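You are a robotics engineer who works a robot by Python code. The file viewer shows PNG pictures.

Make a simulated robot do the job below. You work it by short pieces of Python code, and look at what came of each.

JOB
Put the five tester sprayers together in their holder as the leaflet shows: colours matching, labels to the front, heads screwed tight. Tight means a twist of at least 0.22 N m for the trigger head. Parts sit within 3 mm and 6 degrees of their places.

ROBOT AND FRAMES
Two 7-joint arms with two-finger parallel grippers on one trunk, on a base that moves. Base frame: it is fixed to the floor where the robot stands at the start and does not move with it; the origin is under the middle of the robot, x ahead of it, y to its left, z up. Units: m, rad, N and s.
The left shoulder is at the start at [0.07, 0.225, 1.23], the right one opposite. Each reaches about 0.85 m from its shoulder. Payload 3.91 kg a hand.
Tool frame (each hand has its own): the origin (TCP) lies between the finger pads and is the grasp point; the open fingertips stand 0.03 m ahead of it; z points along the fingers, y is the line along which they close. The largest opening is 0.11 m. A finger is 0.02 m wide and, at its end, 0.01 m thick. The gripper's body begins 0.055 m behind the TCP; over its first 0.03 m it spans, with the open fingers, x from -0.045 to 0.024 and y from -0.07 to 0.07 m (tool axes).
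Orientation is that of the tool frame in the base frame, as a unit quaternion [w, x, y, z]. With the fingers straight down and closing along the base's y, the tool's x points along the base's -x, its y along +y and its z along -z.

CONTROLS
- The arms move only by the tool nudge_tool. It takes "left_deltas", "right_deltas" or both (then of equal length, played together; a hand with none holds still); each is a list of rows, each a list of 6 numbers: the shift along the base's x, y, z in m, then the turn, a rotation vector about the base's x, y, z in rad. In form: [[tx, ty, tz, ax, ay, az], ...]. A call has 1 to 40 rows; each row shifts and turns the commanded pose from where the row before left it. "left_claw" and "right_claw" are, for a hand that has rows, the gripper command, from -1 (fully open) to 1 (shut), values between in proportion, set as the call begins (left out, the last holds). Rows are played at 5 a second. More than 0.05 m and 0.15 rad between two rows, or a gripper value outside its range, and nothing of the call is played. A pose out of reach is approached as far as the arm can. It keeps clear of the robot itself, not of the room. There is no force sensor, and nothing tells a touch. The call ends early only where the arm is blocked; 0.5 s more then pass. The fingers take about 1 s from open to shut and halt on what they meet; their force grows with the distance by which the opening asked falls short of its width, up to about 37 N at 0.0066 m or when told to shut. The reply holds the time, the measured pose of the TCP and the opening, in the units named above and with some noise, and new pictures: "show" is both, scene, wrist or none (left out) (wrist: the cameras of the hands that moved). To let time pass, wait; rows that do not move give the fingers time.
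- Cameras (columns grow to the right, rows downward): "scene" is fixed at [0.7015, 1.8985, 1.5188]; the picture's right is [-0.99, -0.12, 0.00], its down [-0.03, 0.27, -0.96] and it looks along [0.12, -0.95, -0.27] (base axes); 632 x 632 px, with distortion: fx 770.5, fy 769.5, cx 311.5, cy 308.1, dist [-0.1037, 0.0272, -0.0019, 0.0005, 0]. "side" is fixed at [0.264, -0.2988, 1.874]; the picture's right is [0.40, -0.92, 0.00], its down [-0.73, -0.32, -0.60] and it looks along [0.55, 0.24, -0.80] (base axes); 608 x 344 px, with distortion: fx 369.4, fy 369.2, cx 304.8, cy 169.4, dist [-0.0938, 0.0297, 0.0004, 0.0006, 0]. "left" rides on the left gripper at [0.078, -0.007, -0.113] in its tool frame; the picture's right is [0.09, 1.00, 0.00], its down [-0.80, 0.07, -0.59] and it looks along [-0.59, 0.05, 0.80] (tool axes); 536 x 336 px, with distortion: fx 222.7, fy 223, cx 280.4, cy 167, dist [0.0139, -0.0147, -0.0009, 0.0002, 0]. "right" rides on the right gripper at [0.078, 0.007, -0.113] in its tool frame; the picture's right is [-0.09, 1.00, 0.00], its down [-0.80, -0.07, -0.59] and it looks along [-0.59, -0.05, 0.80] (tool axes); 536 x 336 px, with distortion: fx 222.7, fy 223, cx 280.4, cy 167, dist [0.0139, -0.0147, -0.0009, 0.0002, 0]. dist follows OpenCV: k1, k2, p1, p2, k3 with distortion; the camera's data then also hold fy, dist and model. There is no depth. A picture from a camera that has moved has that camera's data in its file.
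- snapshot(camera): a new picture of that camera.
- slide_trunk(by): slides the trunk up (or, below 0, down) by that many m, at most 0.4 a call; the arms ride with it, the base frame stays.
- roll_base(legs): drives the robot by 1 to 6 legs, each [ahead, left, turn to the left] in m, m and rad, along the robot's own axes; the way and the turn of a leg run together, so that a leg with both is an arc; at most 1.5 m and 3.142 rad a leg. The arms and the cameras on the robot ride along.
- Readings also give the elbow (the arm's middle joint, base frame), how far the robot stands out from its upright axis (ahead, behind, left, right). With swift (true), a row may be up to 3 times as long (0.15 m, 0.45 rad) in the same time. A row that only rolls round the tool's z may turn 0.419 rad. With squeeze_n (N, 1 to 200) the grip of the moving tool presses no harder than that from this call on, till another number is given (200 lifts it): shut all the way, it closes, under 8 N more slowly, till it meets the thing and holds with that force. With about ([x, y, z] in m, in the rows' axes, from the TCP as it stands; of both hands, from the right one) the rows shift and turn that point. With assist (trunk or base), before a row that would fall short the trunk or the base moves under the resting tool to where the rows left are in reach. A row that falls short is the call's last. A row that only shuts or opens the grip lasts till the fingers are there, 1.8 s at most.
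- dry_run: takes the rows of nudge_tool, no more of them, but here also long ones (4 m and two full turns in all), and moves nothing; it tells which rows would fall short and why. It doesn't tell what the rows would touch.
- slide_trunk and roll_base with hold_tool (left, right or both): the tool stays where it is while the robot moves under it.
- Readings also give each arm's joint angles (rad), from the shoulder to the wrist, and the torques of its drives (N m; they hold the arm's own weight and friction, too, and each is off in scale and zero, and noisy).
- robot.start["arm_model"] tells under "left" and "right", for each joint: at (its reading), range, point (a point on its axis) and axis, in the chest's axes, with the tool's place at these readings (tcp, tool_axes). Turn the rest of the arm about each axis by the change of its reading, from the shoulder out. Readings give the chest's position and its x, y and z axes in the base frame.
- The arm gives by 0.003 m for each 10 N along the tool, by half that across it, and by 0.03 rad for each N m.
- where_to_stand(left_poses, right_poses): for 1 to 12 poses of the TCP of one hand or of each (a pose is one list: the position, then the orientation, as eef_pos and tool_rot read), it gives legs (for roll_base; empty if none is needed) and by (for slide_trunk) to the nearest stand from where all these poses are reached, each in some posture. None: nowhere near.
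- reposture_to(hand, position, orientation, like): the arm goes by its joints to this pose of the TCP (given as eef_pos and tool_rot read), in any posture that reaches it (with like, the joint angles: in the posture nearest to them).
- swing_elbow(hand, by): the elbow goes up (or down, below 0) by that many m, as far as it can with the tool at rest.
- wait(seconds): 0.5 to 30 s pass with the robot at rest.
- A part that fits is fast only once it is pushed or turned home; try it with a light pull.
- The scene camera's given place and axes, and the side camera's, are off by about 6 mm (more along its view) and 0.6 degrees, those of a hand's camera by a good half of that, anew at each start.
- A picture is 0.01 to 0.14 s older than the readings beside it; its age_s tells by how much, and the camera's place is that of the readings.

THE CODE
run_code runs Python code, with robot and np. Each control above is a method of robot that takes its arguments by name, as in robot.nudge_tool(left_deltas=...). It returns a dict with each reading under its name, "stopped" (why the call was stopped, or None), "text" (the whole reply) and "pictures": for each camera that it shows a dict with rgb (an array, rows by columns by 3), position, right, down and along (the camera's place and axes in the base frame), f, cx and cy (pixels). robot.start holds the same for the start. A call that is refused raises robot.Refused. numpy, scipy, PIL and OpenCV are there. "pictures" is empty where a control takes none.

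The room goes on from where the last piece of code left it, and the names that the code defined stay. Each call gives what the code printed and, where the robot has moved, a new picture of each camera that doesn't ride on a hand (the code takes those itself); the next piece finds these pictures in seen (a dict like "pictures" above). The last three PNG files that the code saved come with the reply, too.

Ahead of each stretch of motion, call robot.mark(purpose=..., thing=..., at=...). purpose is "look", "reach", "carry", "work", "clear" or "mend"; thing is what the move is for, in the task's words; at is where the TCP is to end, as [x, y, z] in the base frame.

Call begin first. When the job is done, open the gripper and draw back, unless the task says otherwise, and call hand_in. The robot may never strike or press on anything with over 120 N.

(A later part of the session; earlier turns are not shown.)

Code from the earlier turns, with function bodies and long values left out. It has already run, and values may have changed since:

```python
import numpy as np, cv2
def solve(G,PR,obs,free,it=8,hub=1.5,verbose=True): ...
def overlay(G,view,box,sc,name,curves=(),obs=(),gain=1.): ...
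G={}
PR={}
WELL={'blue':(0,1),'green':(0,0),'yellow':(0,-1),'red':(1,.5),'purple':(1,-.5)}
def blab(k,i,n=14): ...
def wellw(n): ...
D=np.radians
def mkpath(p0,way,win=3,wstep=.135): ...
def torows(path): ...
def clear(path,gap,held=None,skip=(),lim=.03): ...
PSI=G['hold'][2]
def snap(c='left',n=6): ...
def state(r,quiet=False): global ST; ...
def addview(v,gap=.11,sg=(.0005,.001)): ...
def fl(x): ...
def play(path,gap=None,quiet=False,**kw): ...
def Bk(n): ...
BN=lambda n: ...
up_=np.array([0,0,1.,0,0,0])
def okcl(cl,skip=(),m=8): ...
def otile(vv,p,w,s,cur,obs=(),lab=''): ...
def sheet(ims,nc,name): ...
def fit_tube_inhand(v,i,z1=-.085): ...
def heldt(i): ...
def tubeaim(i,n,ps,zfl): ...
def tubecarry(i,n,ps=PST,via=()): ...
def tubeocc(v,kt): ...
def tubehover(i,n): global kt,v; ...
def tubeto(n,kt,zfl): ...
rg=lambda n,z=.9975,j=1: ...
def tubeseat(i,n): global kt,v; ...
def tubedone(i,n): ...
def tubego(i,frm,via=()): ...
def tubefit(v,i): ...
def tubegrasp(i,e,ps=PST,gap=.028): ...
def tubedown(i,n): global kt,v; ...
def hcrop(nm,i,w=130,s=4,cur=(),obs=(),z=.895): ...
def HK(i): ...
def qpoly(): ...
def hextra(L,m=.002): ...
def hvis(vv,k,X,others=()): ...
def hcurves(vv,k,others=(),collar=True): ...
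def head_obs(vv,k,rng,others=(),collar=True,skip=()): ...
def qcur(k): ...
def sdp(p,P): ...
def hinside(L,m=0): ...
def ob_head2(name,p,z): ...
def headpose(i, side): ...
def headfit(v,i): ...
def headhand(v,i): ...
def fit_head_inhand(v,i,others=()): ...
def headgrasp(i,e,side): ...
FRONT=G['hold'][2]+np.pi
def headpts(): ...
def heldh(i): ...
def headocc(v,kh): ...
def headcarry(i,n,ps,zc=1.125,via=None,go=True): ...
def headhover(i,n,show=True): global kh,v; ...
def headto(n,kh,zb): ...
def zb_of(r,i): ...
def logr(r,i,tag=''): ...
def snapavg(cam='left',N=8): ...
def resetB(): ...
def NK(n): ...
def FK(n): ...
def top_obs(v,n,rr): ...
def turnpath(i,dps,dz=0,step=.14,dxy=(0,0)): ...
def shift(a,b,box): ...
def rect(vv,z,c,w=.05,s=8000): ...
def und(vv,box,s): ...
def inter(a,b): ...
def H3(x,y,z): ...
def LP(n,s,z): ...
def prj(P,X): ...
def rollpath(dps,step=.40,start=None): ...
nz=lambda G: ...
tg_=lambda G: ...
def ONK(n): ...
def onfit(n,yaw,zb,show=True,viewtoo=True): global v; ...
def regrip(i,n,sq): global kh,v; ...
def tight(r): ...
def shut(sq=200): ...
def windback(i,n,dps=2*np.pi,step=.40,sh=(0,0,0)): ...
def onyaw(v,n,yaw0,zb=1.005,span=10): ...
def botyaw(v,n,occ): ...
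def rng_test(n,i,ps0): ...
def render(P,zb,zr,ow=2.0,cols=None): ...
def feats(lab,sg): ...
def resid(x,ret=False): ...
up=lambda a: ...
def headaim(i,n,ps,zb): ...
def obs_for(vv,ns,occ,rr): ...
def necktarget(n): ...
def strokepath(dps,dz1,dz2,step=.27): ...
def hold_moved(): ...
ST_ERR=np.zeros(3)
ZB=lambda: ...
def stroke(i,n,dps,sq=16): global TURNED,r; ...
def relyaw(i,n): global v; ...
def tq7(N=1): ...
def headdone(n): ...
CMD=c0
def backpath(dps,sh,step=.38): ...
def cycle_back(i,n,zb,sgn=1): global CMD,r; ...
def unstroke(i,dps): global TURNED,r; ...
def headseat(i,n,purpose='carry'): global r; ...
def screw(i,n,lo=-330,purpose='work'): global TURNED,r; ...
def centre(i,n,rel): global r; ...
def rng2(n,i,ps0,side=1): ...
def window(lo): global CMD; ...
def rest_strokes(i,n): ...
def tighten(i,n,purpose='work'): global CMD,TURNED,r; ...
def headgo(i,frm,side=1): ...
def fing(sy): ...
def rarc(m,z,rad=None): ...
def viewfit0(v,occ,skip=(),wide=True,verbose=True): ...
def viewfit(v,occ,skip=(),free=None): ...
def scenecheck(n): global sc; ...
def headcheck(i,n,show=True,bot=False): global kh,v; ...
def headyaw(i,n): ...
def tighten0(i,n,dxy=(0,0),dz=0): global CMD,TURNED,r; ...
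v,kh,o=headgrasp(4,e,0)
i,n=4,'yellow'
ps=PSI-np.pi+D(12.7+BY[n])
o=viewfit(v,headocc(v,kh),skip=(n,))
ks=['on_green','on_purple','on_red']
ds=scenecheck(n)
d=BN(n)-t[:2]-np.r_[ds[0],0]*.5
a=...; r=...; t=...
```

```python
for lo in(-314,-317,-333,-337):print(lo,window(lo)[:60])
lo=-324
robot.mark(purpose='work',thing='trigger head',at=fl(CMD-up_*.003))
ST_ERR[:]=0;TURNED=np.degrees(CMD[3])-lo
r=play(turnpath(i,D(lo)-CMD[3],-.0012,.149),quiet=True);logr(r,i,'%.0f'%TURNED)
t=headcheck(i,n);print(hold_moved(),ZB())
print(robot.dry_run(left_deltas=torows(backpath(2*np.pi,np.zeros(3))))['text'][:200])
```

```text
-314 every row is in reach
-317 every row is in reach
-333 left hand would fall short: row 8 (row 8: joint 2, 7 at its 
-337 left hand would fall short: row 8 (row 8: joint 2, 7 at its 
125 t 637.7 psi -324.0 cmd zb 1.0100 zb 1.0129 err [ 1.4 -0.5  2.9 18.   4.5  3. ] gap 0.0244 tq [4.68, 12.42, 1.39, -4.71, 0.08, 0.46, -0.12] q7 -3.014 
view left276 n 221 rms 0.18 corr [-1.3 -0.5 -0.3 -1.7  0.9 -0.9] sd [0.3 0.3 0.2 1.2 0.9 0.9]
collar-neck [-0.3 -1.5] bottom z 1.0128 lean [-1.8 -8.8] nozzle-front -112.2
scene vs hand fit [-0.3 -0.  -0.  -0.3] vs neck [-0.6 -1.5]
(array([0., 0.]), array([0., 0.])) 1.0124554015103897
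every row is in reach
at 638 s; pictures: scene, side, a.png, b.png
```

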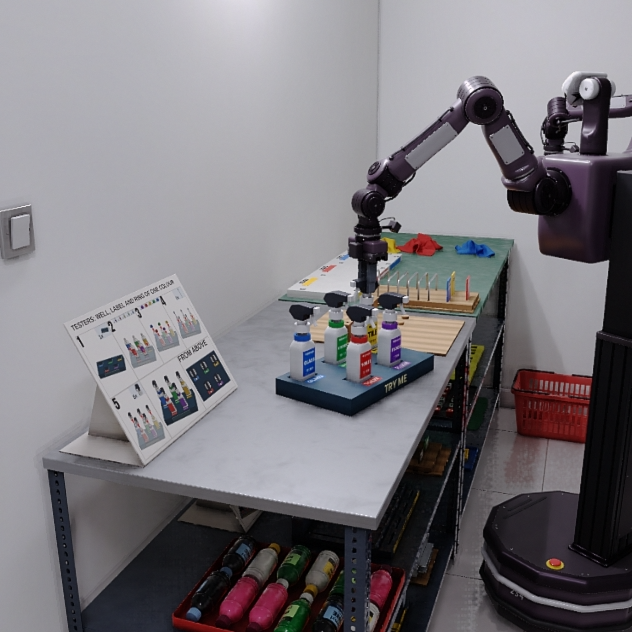

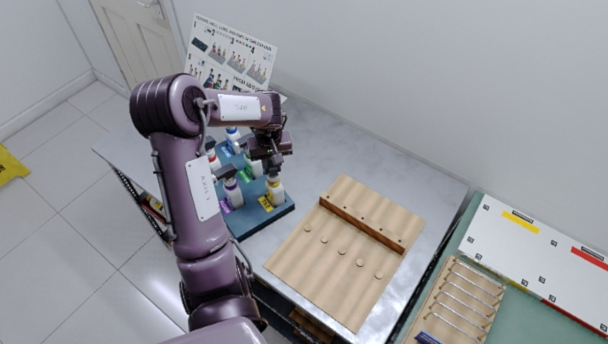

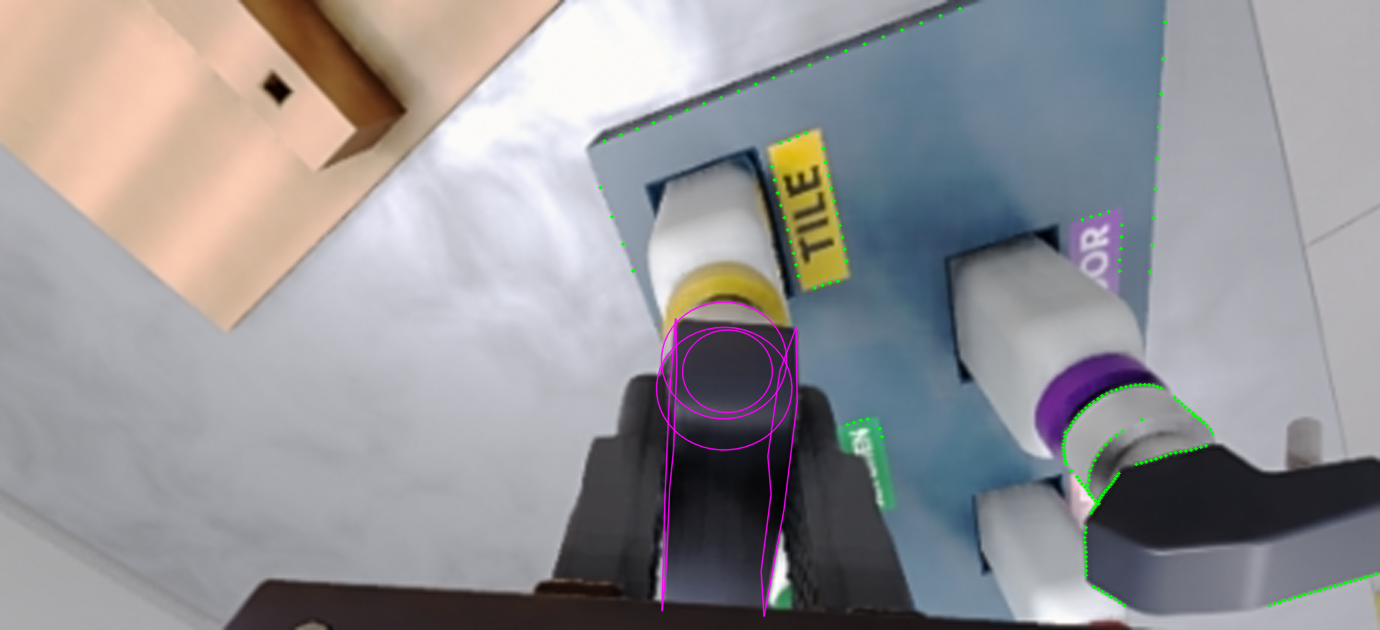

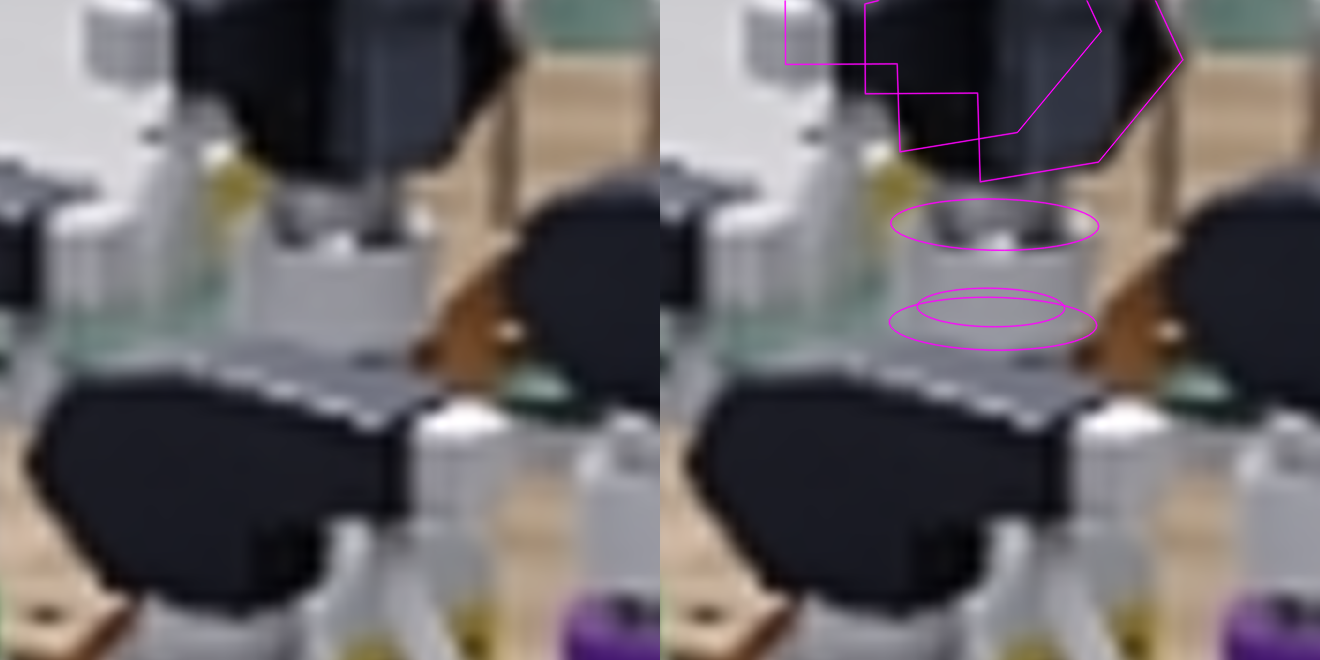

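```python
cycle_back(i,n,ZB())
rest_strokes(i,n)
t=headcheck(i,n);print(TURNED,ZB())
```

```text
open 0.1097 t 639.2
back t 643.4 shift [ 3.  -0.1  3. ] err [-1.   0.1 -1.5 16.7 -0.8  4.5] off [-1.2  0.1 -1.5] q [0.581, 2.1, -0.86, 1.752, -1.285, 0.391, 2.904] {'Hpurple': 29, 'Hyellow': 8}
gap 0.0246 t 644.5 [4.07, 13.36, 7.04, -4.4, 0.1, 0.03, -0.08]
ih4 [-0.1  0.4 61.8 -4.4 -5.2 -4.6]
485 t 649.9 psi -324.0 cmd zb 1.0102 zb 1.0099 err [ 0.1 -0.  -0.3 14.9 -5.2  6.9] gap 0.0248 tq [6.76, 14.5, 2.49, -8.28, 0.43, 0.04, -0.08] q7 -3.009 
(array([0., 0.]), array([0., 0.]))
open 0.1101 t 651.2
back t 655.2 shift [ 1.2 -0.1  1.5] err [ 0.   0.2 -0.7 19.  -0.4  0.7] off [ 0.5  0.2 -0.1] q [0.583, 2.098, -0.866, 1.752, -1.278, 0.387, 2.906] {'Hpurple': 29, 'Hyellow': 8}
gap 0.0244 t 656.7 [3.96, 13.46, 7.78, -4.86, 0.08, 0.01, -0.05]
ih4 [ 0.6  0.4 63.  -4.  -5.8 -5.8]
845 t 662.2 psi -324.0 cmd zb 1.0071 zb 1.0073 err [-0.9 -0.2  0.2 17.7 -4.7  4.4] gap 0.0246 tq [7.04, 15.02, 2.42, -9.84, 0.2, -0.75, -0.03] q7 -3.007 
(array([0., 0.]), array([0., 0.]))
open 0.11 t 663.7
back t 667.7 shift [-0.5 -0.2  0.1] err [ 1.5 -1.   1.3 22.5 -3.4  1.3] off [ 1.5 -1.1  1.5] q [0.609, 2.079, -0.878, 1.744, -1.299, 0.372, 2.901] {'Hpurple': 28, 'Hyellow': 8}
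gap 0.0245 t 669.0 [3.98, 13.09, 7.86, -3.66, 0.14, 0.14, -0.01]
ih4 [ 0.6  0.5 63.6 -4.7 -1.  -8.9]
view left284 n 217 rms 0.20 corr [-0.9  0.3  0.2 -1.2  1.3  0.3] sd [0.2 0.3 0.2 1.2 0.9 0.9]
collar-neck [ 0.7 -2. ] bottom z 1.0068 lean [ 4.7 -6.5] nozzle-front -111.8
scene vs hand fit [0.2 0.  0.5 0. ] vs neck [ 0.9 -2. ]
845.3518187532316 1.0064554015103897
at 669 s; pictures: scene, side, a.png, b.png
```

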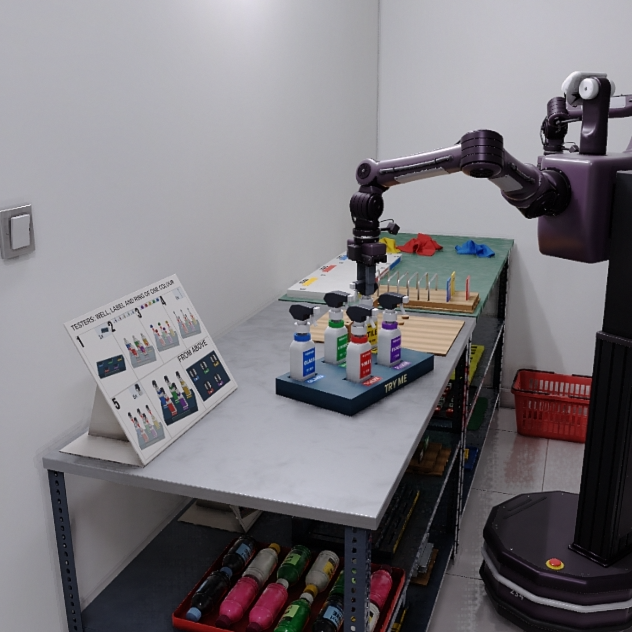

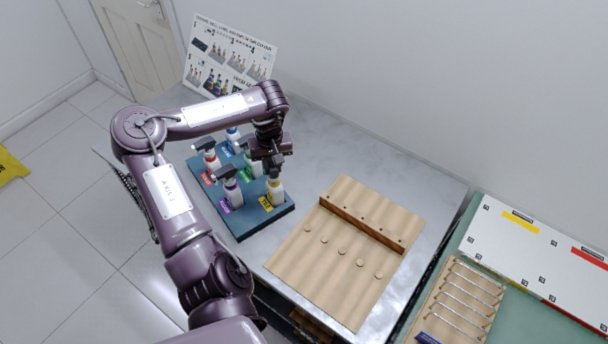

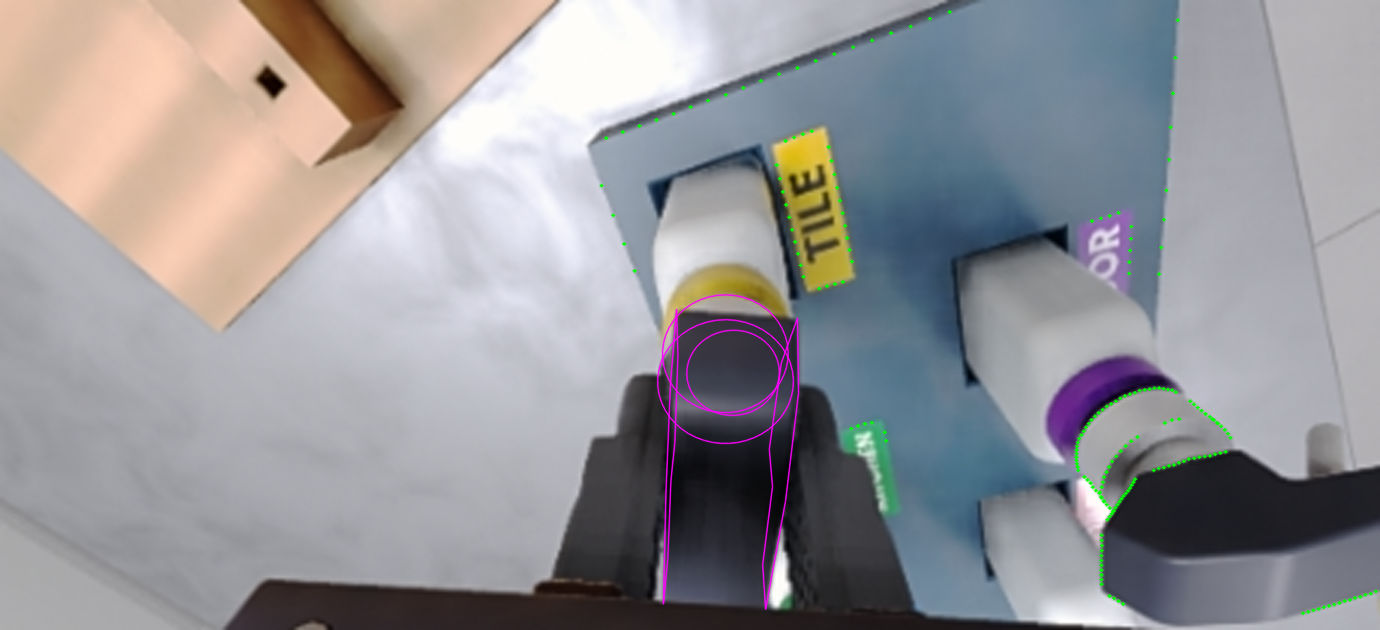

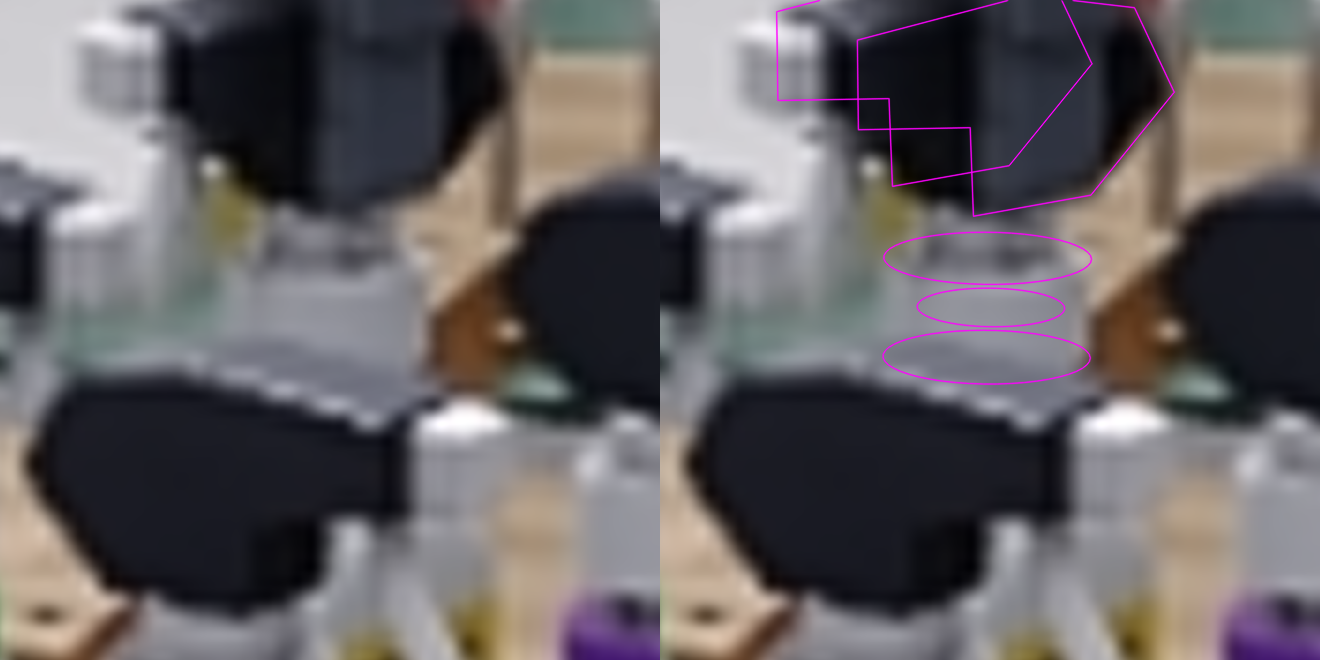

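```python
hy,oh=tighten0(i,n,(-.0005,.0012),-.0003);print(hold_moved())
for k in range(4):
    q=r['left_joint torques'][6]
    if q<-.44 or hy<-9.5:break
    r=play(turnpath(i,-D(np.clip((q+.49)/.036,2,5)),0,.14),quiet=True);logr(r,i);hy,oh=headyaw(i,n)
print(hold_moved())
overlay(G,v,(200,30,370,200),5,'a.png',qcur(ONK(n))[:2],oh)
```

```text
t 676.1 psi -218.0 cmd zb 1.0051 zb 1.0049 err [-0.7 -0.5 -0.2 32.2  4.5 -0. ] gap 0.0245 tq [5.1, 14.36, 4.17, -6.71, 0.78, -0.09, -0.38] q7 -1.253 
view left286 n 228 rms 0.22 corr [-1.8  0.4 -1.  -2.5 -7.3 10.9] sd [0.2 0.1 0.1 0.4 0.7 0.6]
collar-neck [ 0.3 -0.4] bottom z 1.0051 lean [5.1 1.9] nozzle-front -4.4
yellow head-neck [ 0.5 -0.4] zb 1.0051 nozzle-front -3.9 inliers 60
(array([0., 0.]), array([0., 0.]))
 t 676.5 psi -221.1 cmd zb 1.0051 zb 1.0053 err [-0.8 -0.4  0.2 41.2  4.8 -0.6] gap 0.0245 tq [4.69, 14.2, 4.11, -6.3, 0.79, 0.04, -0.52] q7 -1.311 
view left288 n 235 rms 0.24 corr [ -1.8  -0.1  -0.4  -5.2 -10.5  16.1] sd [0.2 0.1 0.1 0.5 0.5 0.6]
collar-neck [ 0.3 -0.7] bottom z 1.0051 lean [4.3 0.8] nozzle-front -6.6
yellow head-neck [ 0.5 -0.6] zb 1.0050 nozzle-front -6.3 inliers 61
(array([0., 0.]), array([0., 0.]))
at 676 s; pictures: scene, side, a.png
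```

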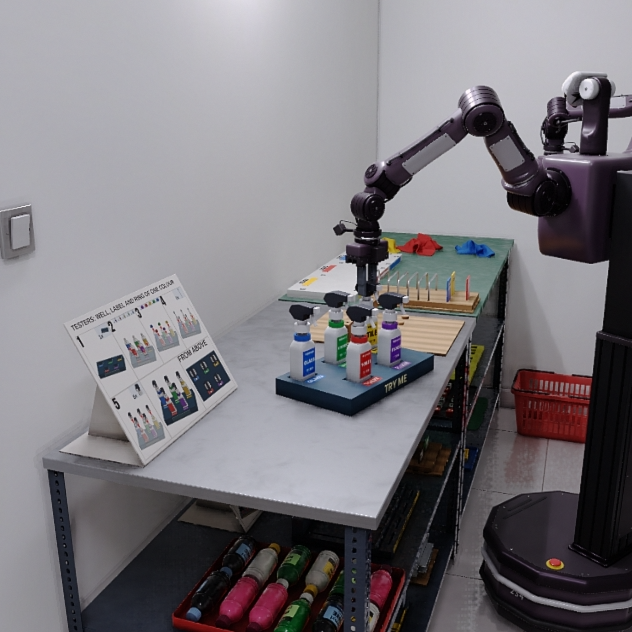

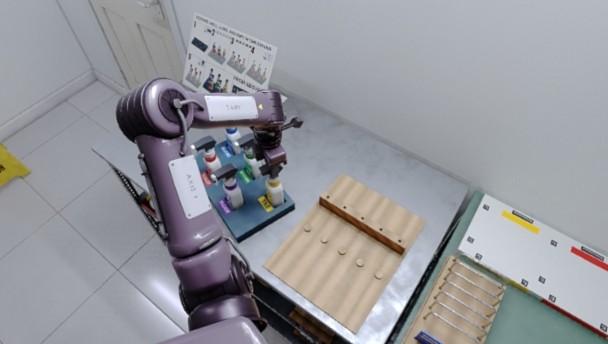

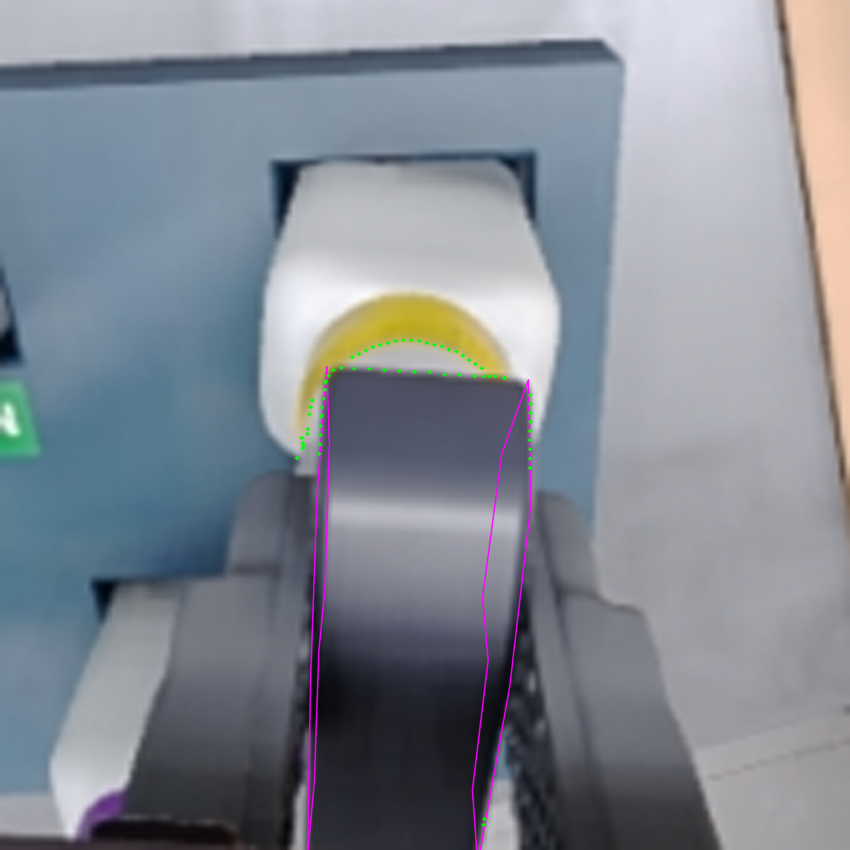

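```python
dps=D(-.9)+PSI-np.pi-CMD[3];print(np.degrees(dps))
r=play(turnpath(i,dps,0,.09,(0,.0003)),quiet=True);logr(r,i);hy,oh=headyaw(i,n);print(hold_moved())
overlay(G,v,(200,30,370,200),5,'a.png',qcur(ONK(n))[:2],oh)
print(r['text'])
```

```text
9.553231376554946
 t 677.4 psi -211.5 cmd zb 1.0051 zb 1.0048 err [-0.6 -1.1 -0.3 18.7  0.5 -0.8] gap 0.0245 tq [5.01, 14.39, 4.17, -7.06, 0.2, -0.41, -0.04] q7 -1.182 
view left290 n 253 rms 0.24 corr [-0.8 -0.2 -0.8 -1.9 -0.3 -5.6] sd [0.2 0.1 0.1 0.4 0.6 0.5]
collar-neck [ 0.7 -1.2] bottom z 1.0051 lean [3.6 7.6] nozzle-front 0.3
yellow head-neck [ 0.8 -1.1] zb 1.0053 nozzle-front 1.3 inliers 59
(array([0., 0.]), array([0., 0.]))
time: 677.4
left_eef_pos: [0.8005, 0.0359, 1.0685]
left_tool_rot: [-0.001, 0.965, -0.262, 0.0]
left_finger_gap: 0.0245
left_joint angles: [0.147, 2.365, -0.869, 1.841, -0.74, 0.599, -1.182]
left_joint torques: [5.01, 14.39, 4.17, -7.06, 0.2, -0.41, -0.04]
left_elbow: [0.5389, 0.0837, 1.4835]
right_eef_pos: [0.2364, -0.6944, 1.2285]
right_tool_rot: [-0.001, 0.393, 0.919, 0.001]
right_finger_gap: 0.11
right_joint angles: [-0.164, 2.381, 0.459, 1.977, -1.367, 0.801, 2.328]
right_joint torques: [9.22, 6.54, 4.84, -7.48, -0.01, 0.04, 0.03]
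right_elbow: [-0.0404, -0.5721, 1.4973]
left joints allow a turn about the tool's z of: [1.92, -4.363]
trunk travel left (down, up): [-0.775, 0.165]
robot x, y, heading: [0.1794, -0.1923, -0.808]
stands out: [0.457, 0.265, 0.662, 0.506]
chest position: [0.1829, -0.1891, 1.2797]
chest axes: [[0.6914, -0.7224, -0.0021], [0.7224, 0.6914, -0.0004], [0.0017, -0.0013, 1.0]]
at 677 s; pictures: scene, side, a.png
```

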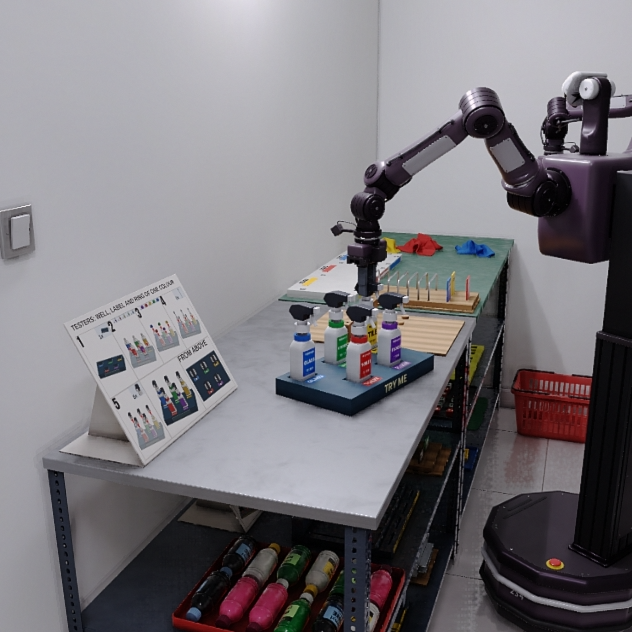

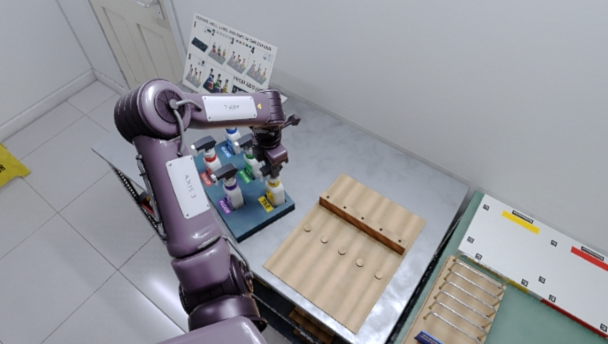

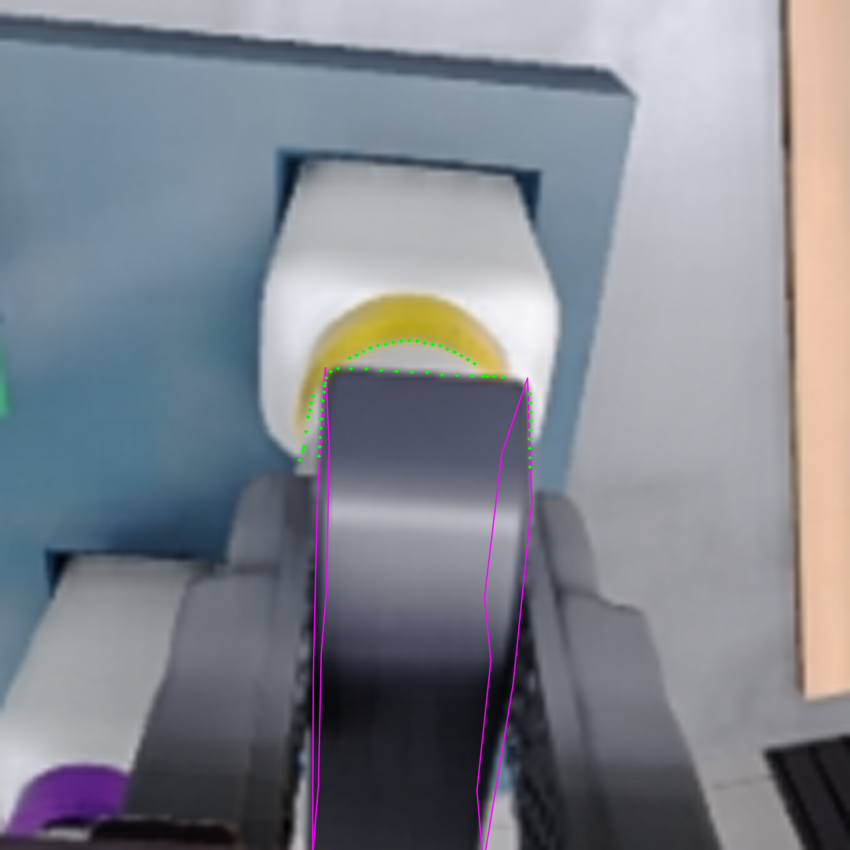

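```python
G['on_'+n][2]=FRONT+D(.9);G['on_'+n][3]=1.0047
headdone(n)
a=CMD+up_*.055;b=CMD.copy();b[:3]=[.775,-.005,1.27]
path=mkpath(CMD,[(a,.02),(b,.04)]);cl=clear(path,.11);print(len(path),cl)
t=robot.dry_run(left_deltas=torows(path))['text'];print(t);assert 'every' in t
okcl(cl,('Hyellow','Byellow'),10)
robot.mark(purpose='clear',thing='trigger head',at=fl(b))
r=robot.nudge_tool(left_deltas=[[0]*6],left_claw=-1,squeeze_n=200);state(r,True);print(r['left_finger_gap'])
assert r['left_finger_gap']>.06
r=play(path)
v=snap('left',12);addview(v,ST['left_finger_gap'],(.001,.002));o=viewfit(v,None)
overlay(G,v,(0,0,420,210),3.3,'a.png',[],[])
sc=snap('scene',16);pp=sc.proj(G,np.array([[*BN('green'),.96]]))[0]
sheet([otile(sc,pp+[12,0],180,7,[])],1,'b.png');print(hold_moved())
```

```text
10 {}
every row is in reach
0.1101
t 681.3 rows 9 stop None gap 0.1101 err [-1.  -1.8 -0.5 15.7  2.5  4.9] chest z 1.2802
  q [0.284, 2.564, -0.475, 1.719, -1.388, 0.925, -1.452] tq [4.49, 12.43, 4.5, -8.96, -0.06, 0.09, -0.11]
view left292 n 729 rms 0.33 corr [ 0.5 -2.1 -1.8 -2.   0.2  2.8] sd [0.2 0.3 0.2 0.6 0.5 0.5]
(array([0., 0.]), array([0., 0.]))
at 681 s; pictures: scene, side, a.png, b.png
```

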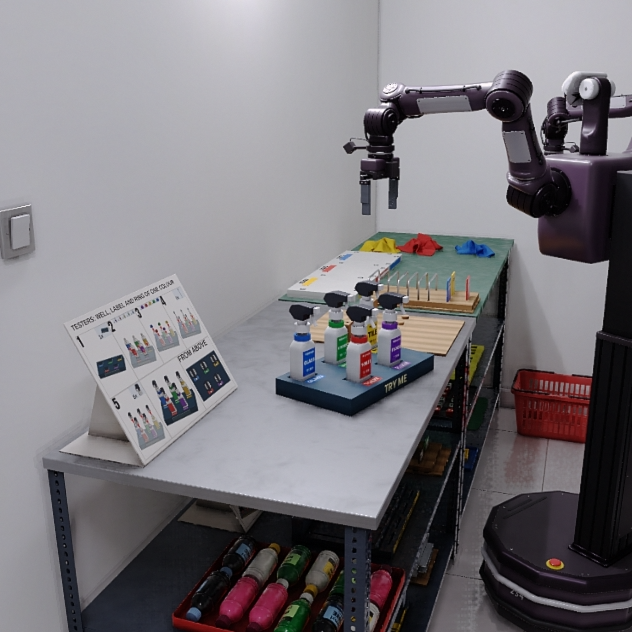

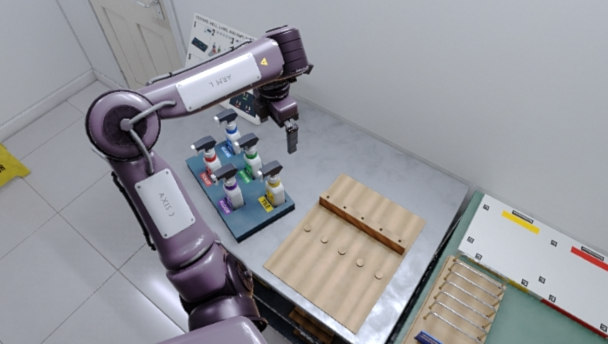

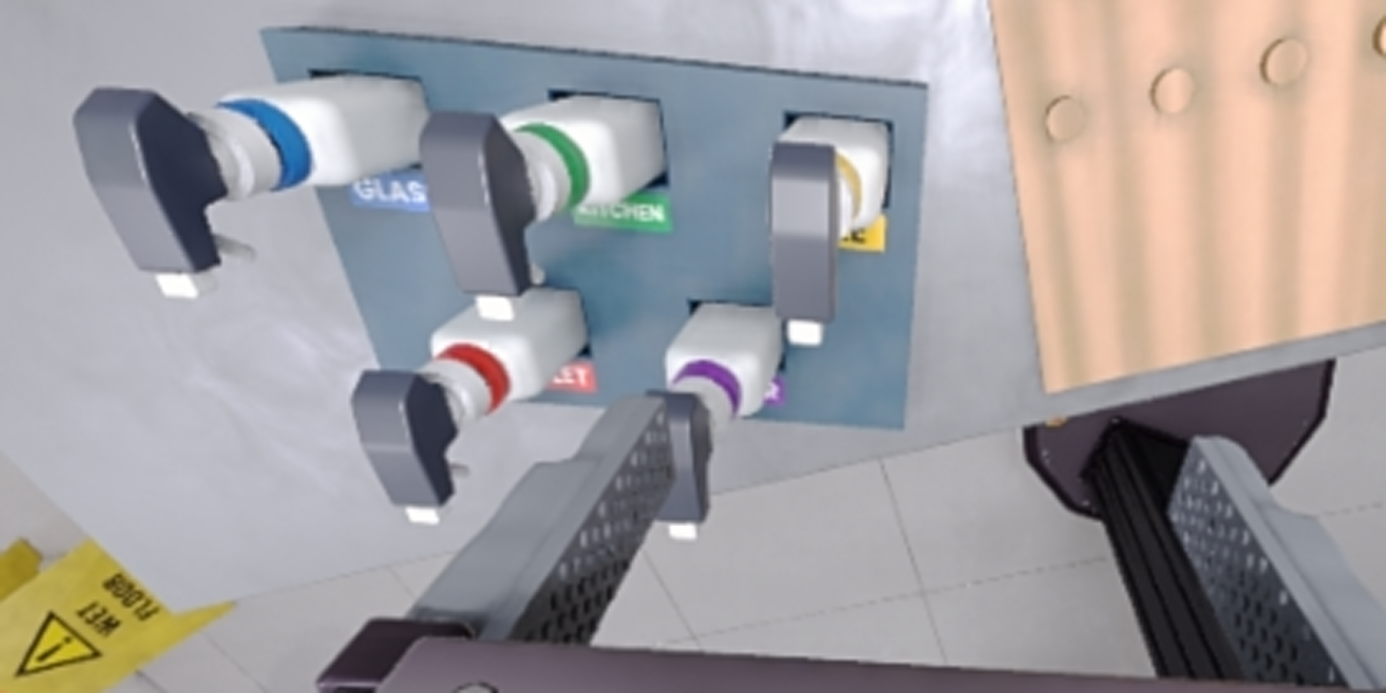

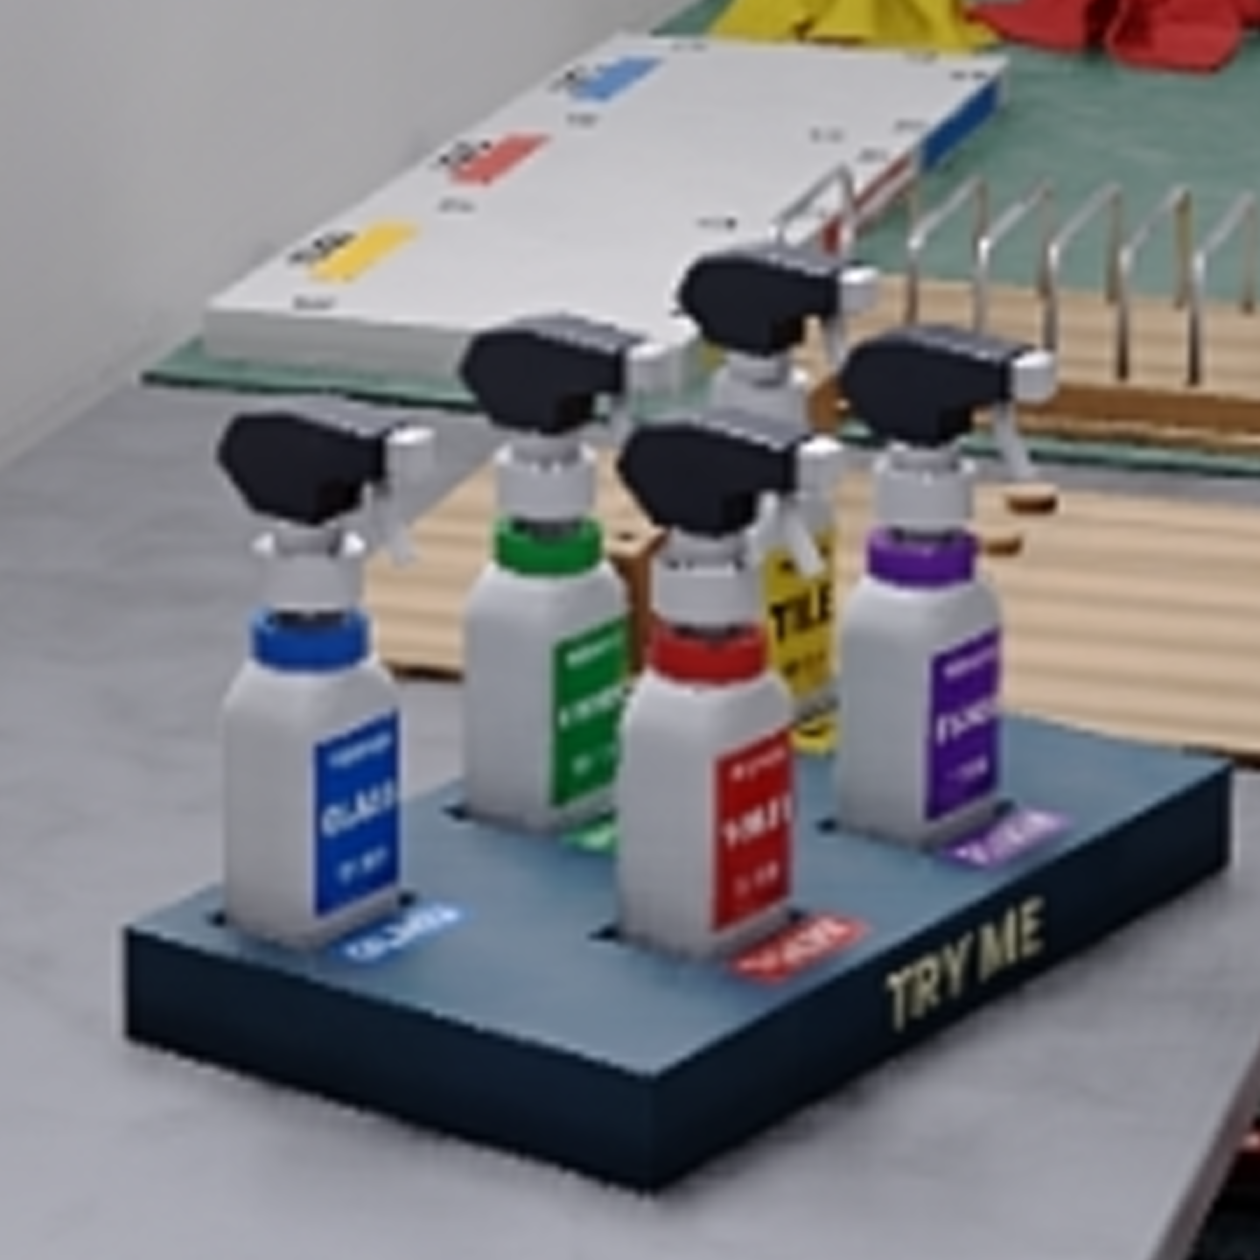

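```python
sd_=snap('side',16)
ks=['on_'+m for m in WELL]
for k in ks:PR[k]=(G[k].copy(),np.array([.002,.002,.06,.001]))
for rr in(1.5,1):
    oo=list(o) if rr>1 else oo0
    oo0=[x for x in o if x.tag[0] in 'hs']
    oo=list(oo0)
    for m in WELL:
        oth=[ONK(q) for q in WELL if q!=m]
        oo+=head_obs(v,ONK(m),rr,oth)+head_obs(sc,ONK(m),rr,oth)
    s_=solve(G,PR,oo,['v_'+v.name]+ks,verbose=False)
w=lambda a:np.degrees((a-FRONT+np.pi)%(2*np.pi)-np.pi)
for m in WELL:
    p=G['on_'+m];print(m,'head vs well mm',((p[:2]-wellw(m)[:2])*1000).round(1),'collar z %.4f'%p[3],'nozzle %.1f'%w(p[2]),'sd',(s_['on_'+m]*1000).round(1))
cur=[]
for m in WELL:
    G['B_'+m][:2]=G['on_'+m][:2];G['B_'+m][2]=FRONT
    cur+=[blab(Bk(m),j) for j in range(4)]
pp=sc.proj(G,np.array([[*BN('green'),.94]]))[0]
ps_=sd_.proj(G,np.array([[*BN('green'),.95]]))[0]
sheet([otile(sc,pp+[12,0],130,6,cur),otile(sd_,ps_+[-10,5],130,6,cur)],2,'b.png')
sheet([otile(sc,np.array([152,370]),200,6,[])],1,'a.png')
```

```text
blue head vs well mm [-0.  -0.1] collar z 1.0050 nozzle -0.6 sd [0.2 0.3 8.  0.2]
green head vs well mm [ 0.5 -0.1] collar z 1.0048 nozzle 1.4 sd [ 0.2  0.3 12.3  0.2]
yellow head vs well mm [ 0.1 -0.7] collar z 1.0044 nozzle 0.1 sd [0.2 0.3 7.5 0.2]
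red head vs well mm [-0.1 -0.1] collar z 1.0045 nozzle 1.0 sd [ 0.2  0.3 10.2  0.2]
purple head vs well mm [ 0.1 -0.3] collar z 1.0045 nozzle 0.6 sd [ 0.2  0.3 13.   0.2]
at 681 s; pictures: b.png, a.png
```

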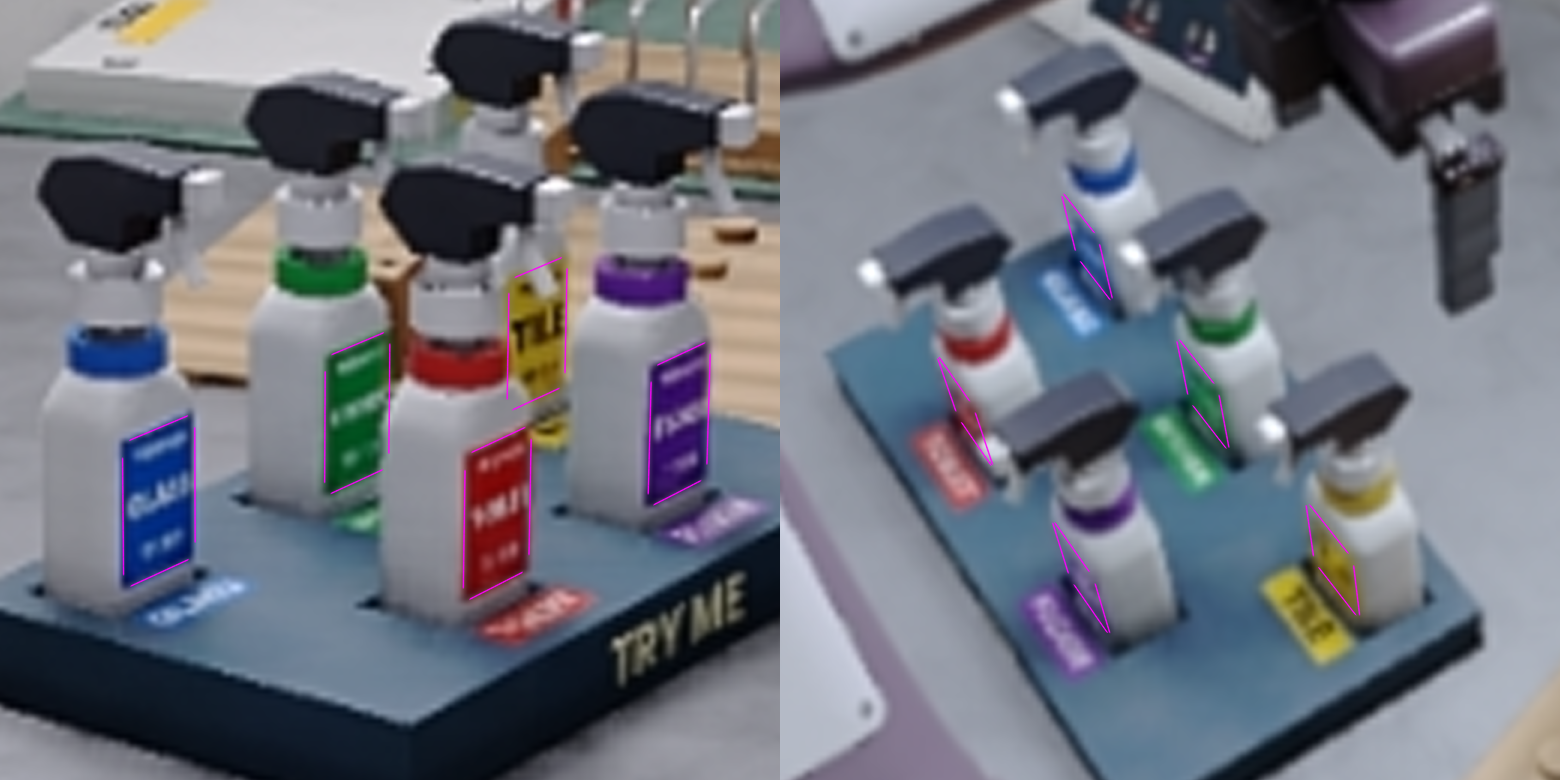

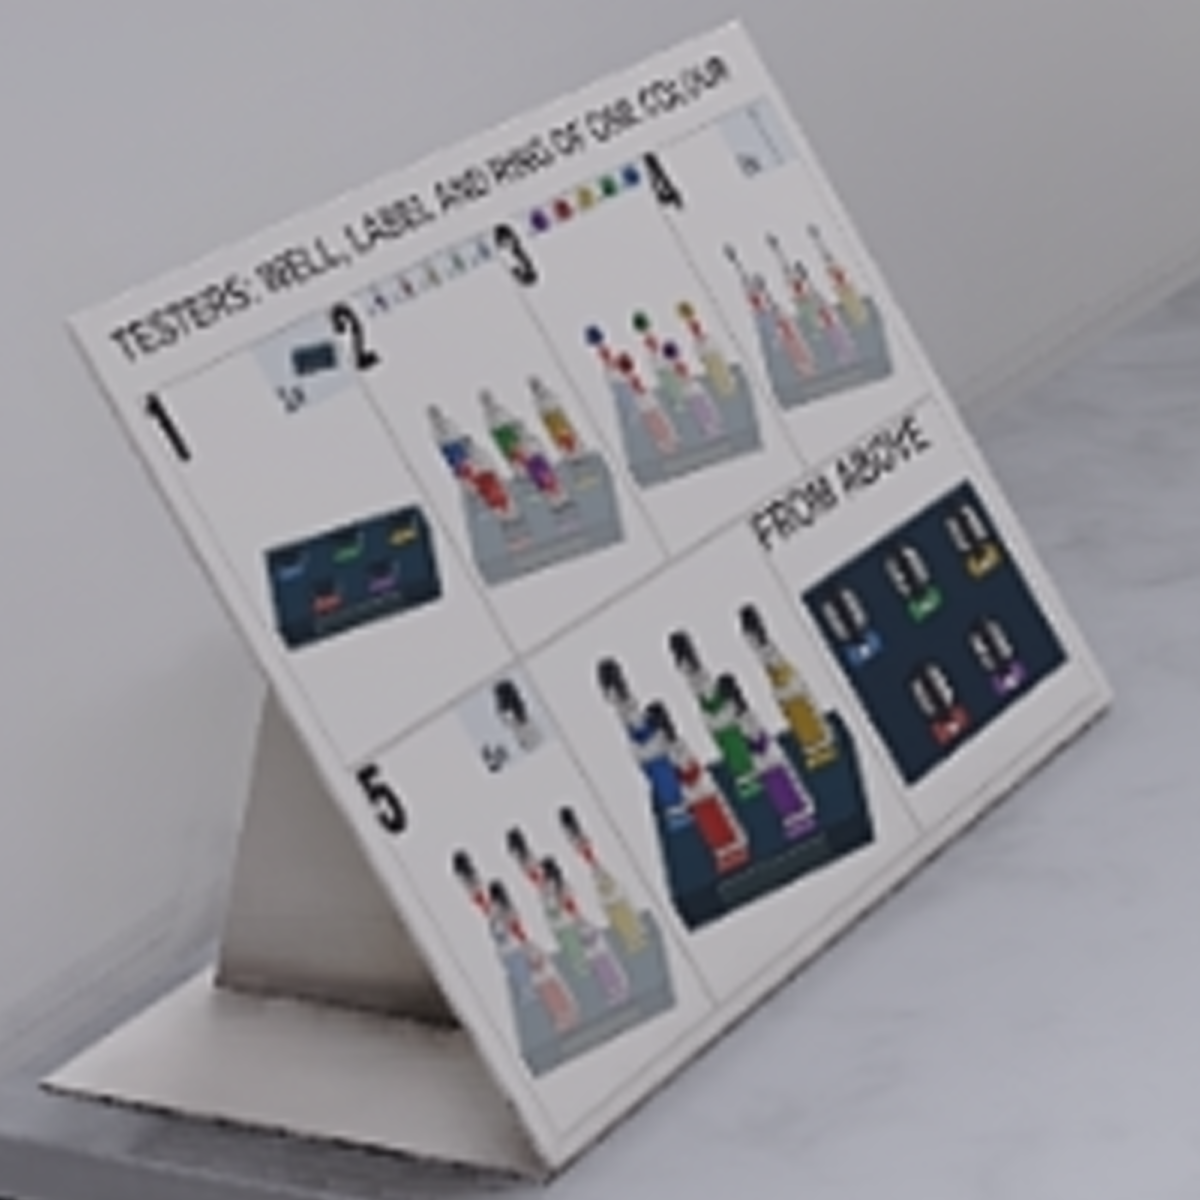

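Request:
hand_in()

```text
Handed in.
```

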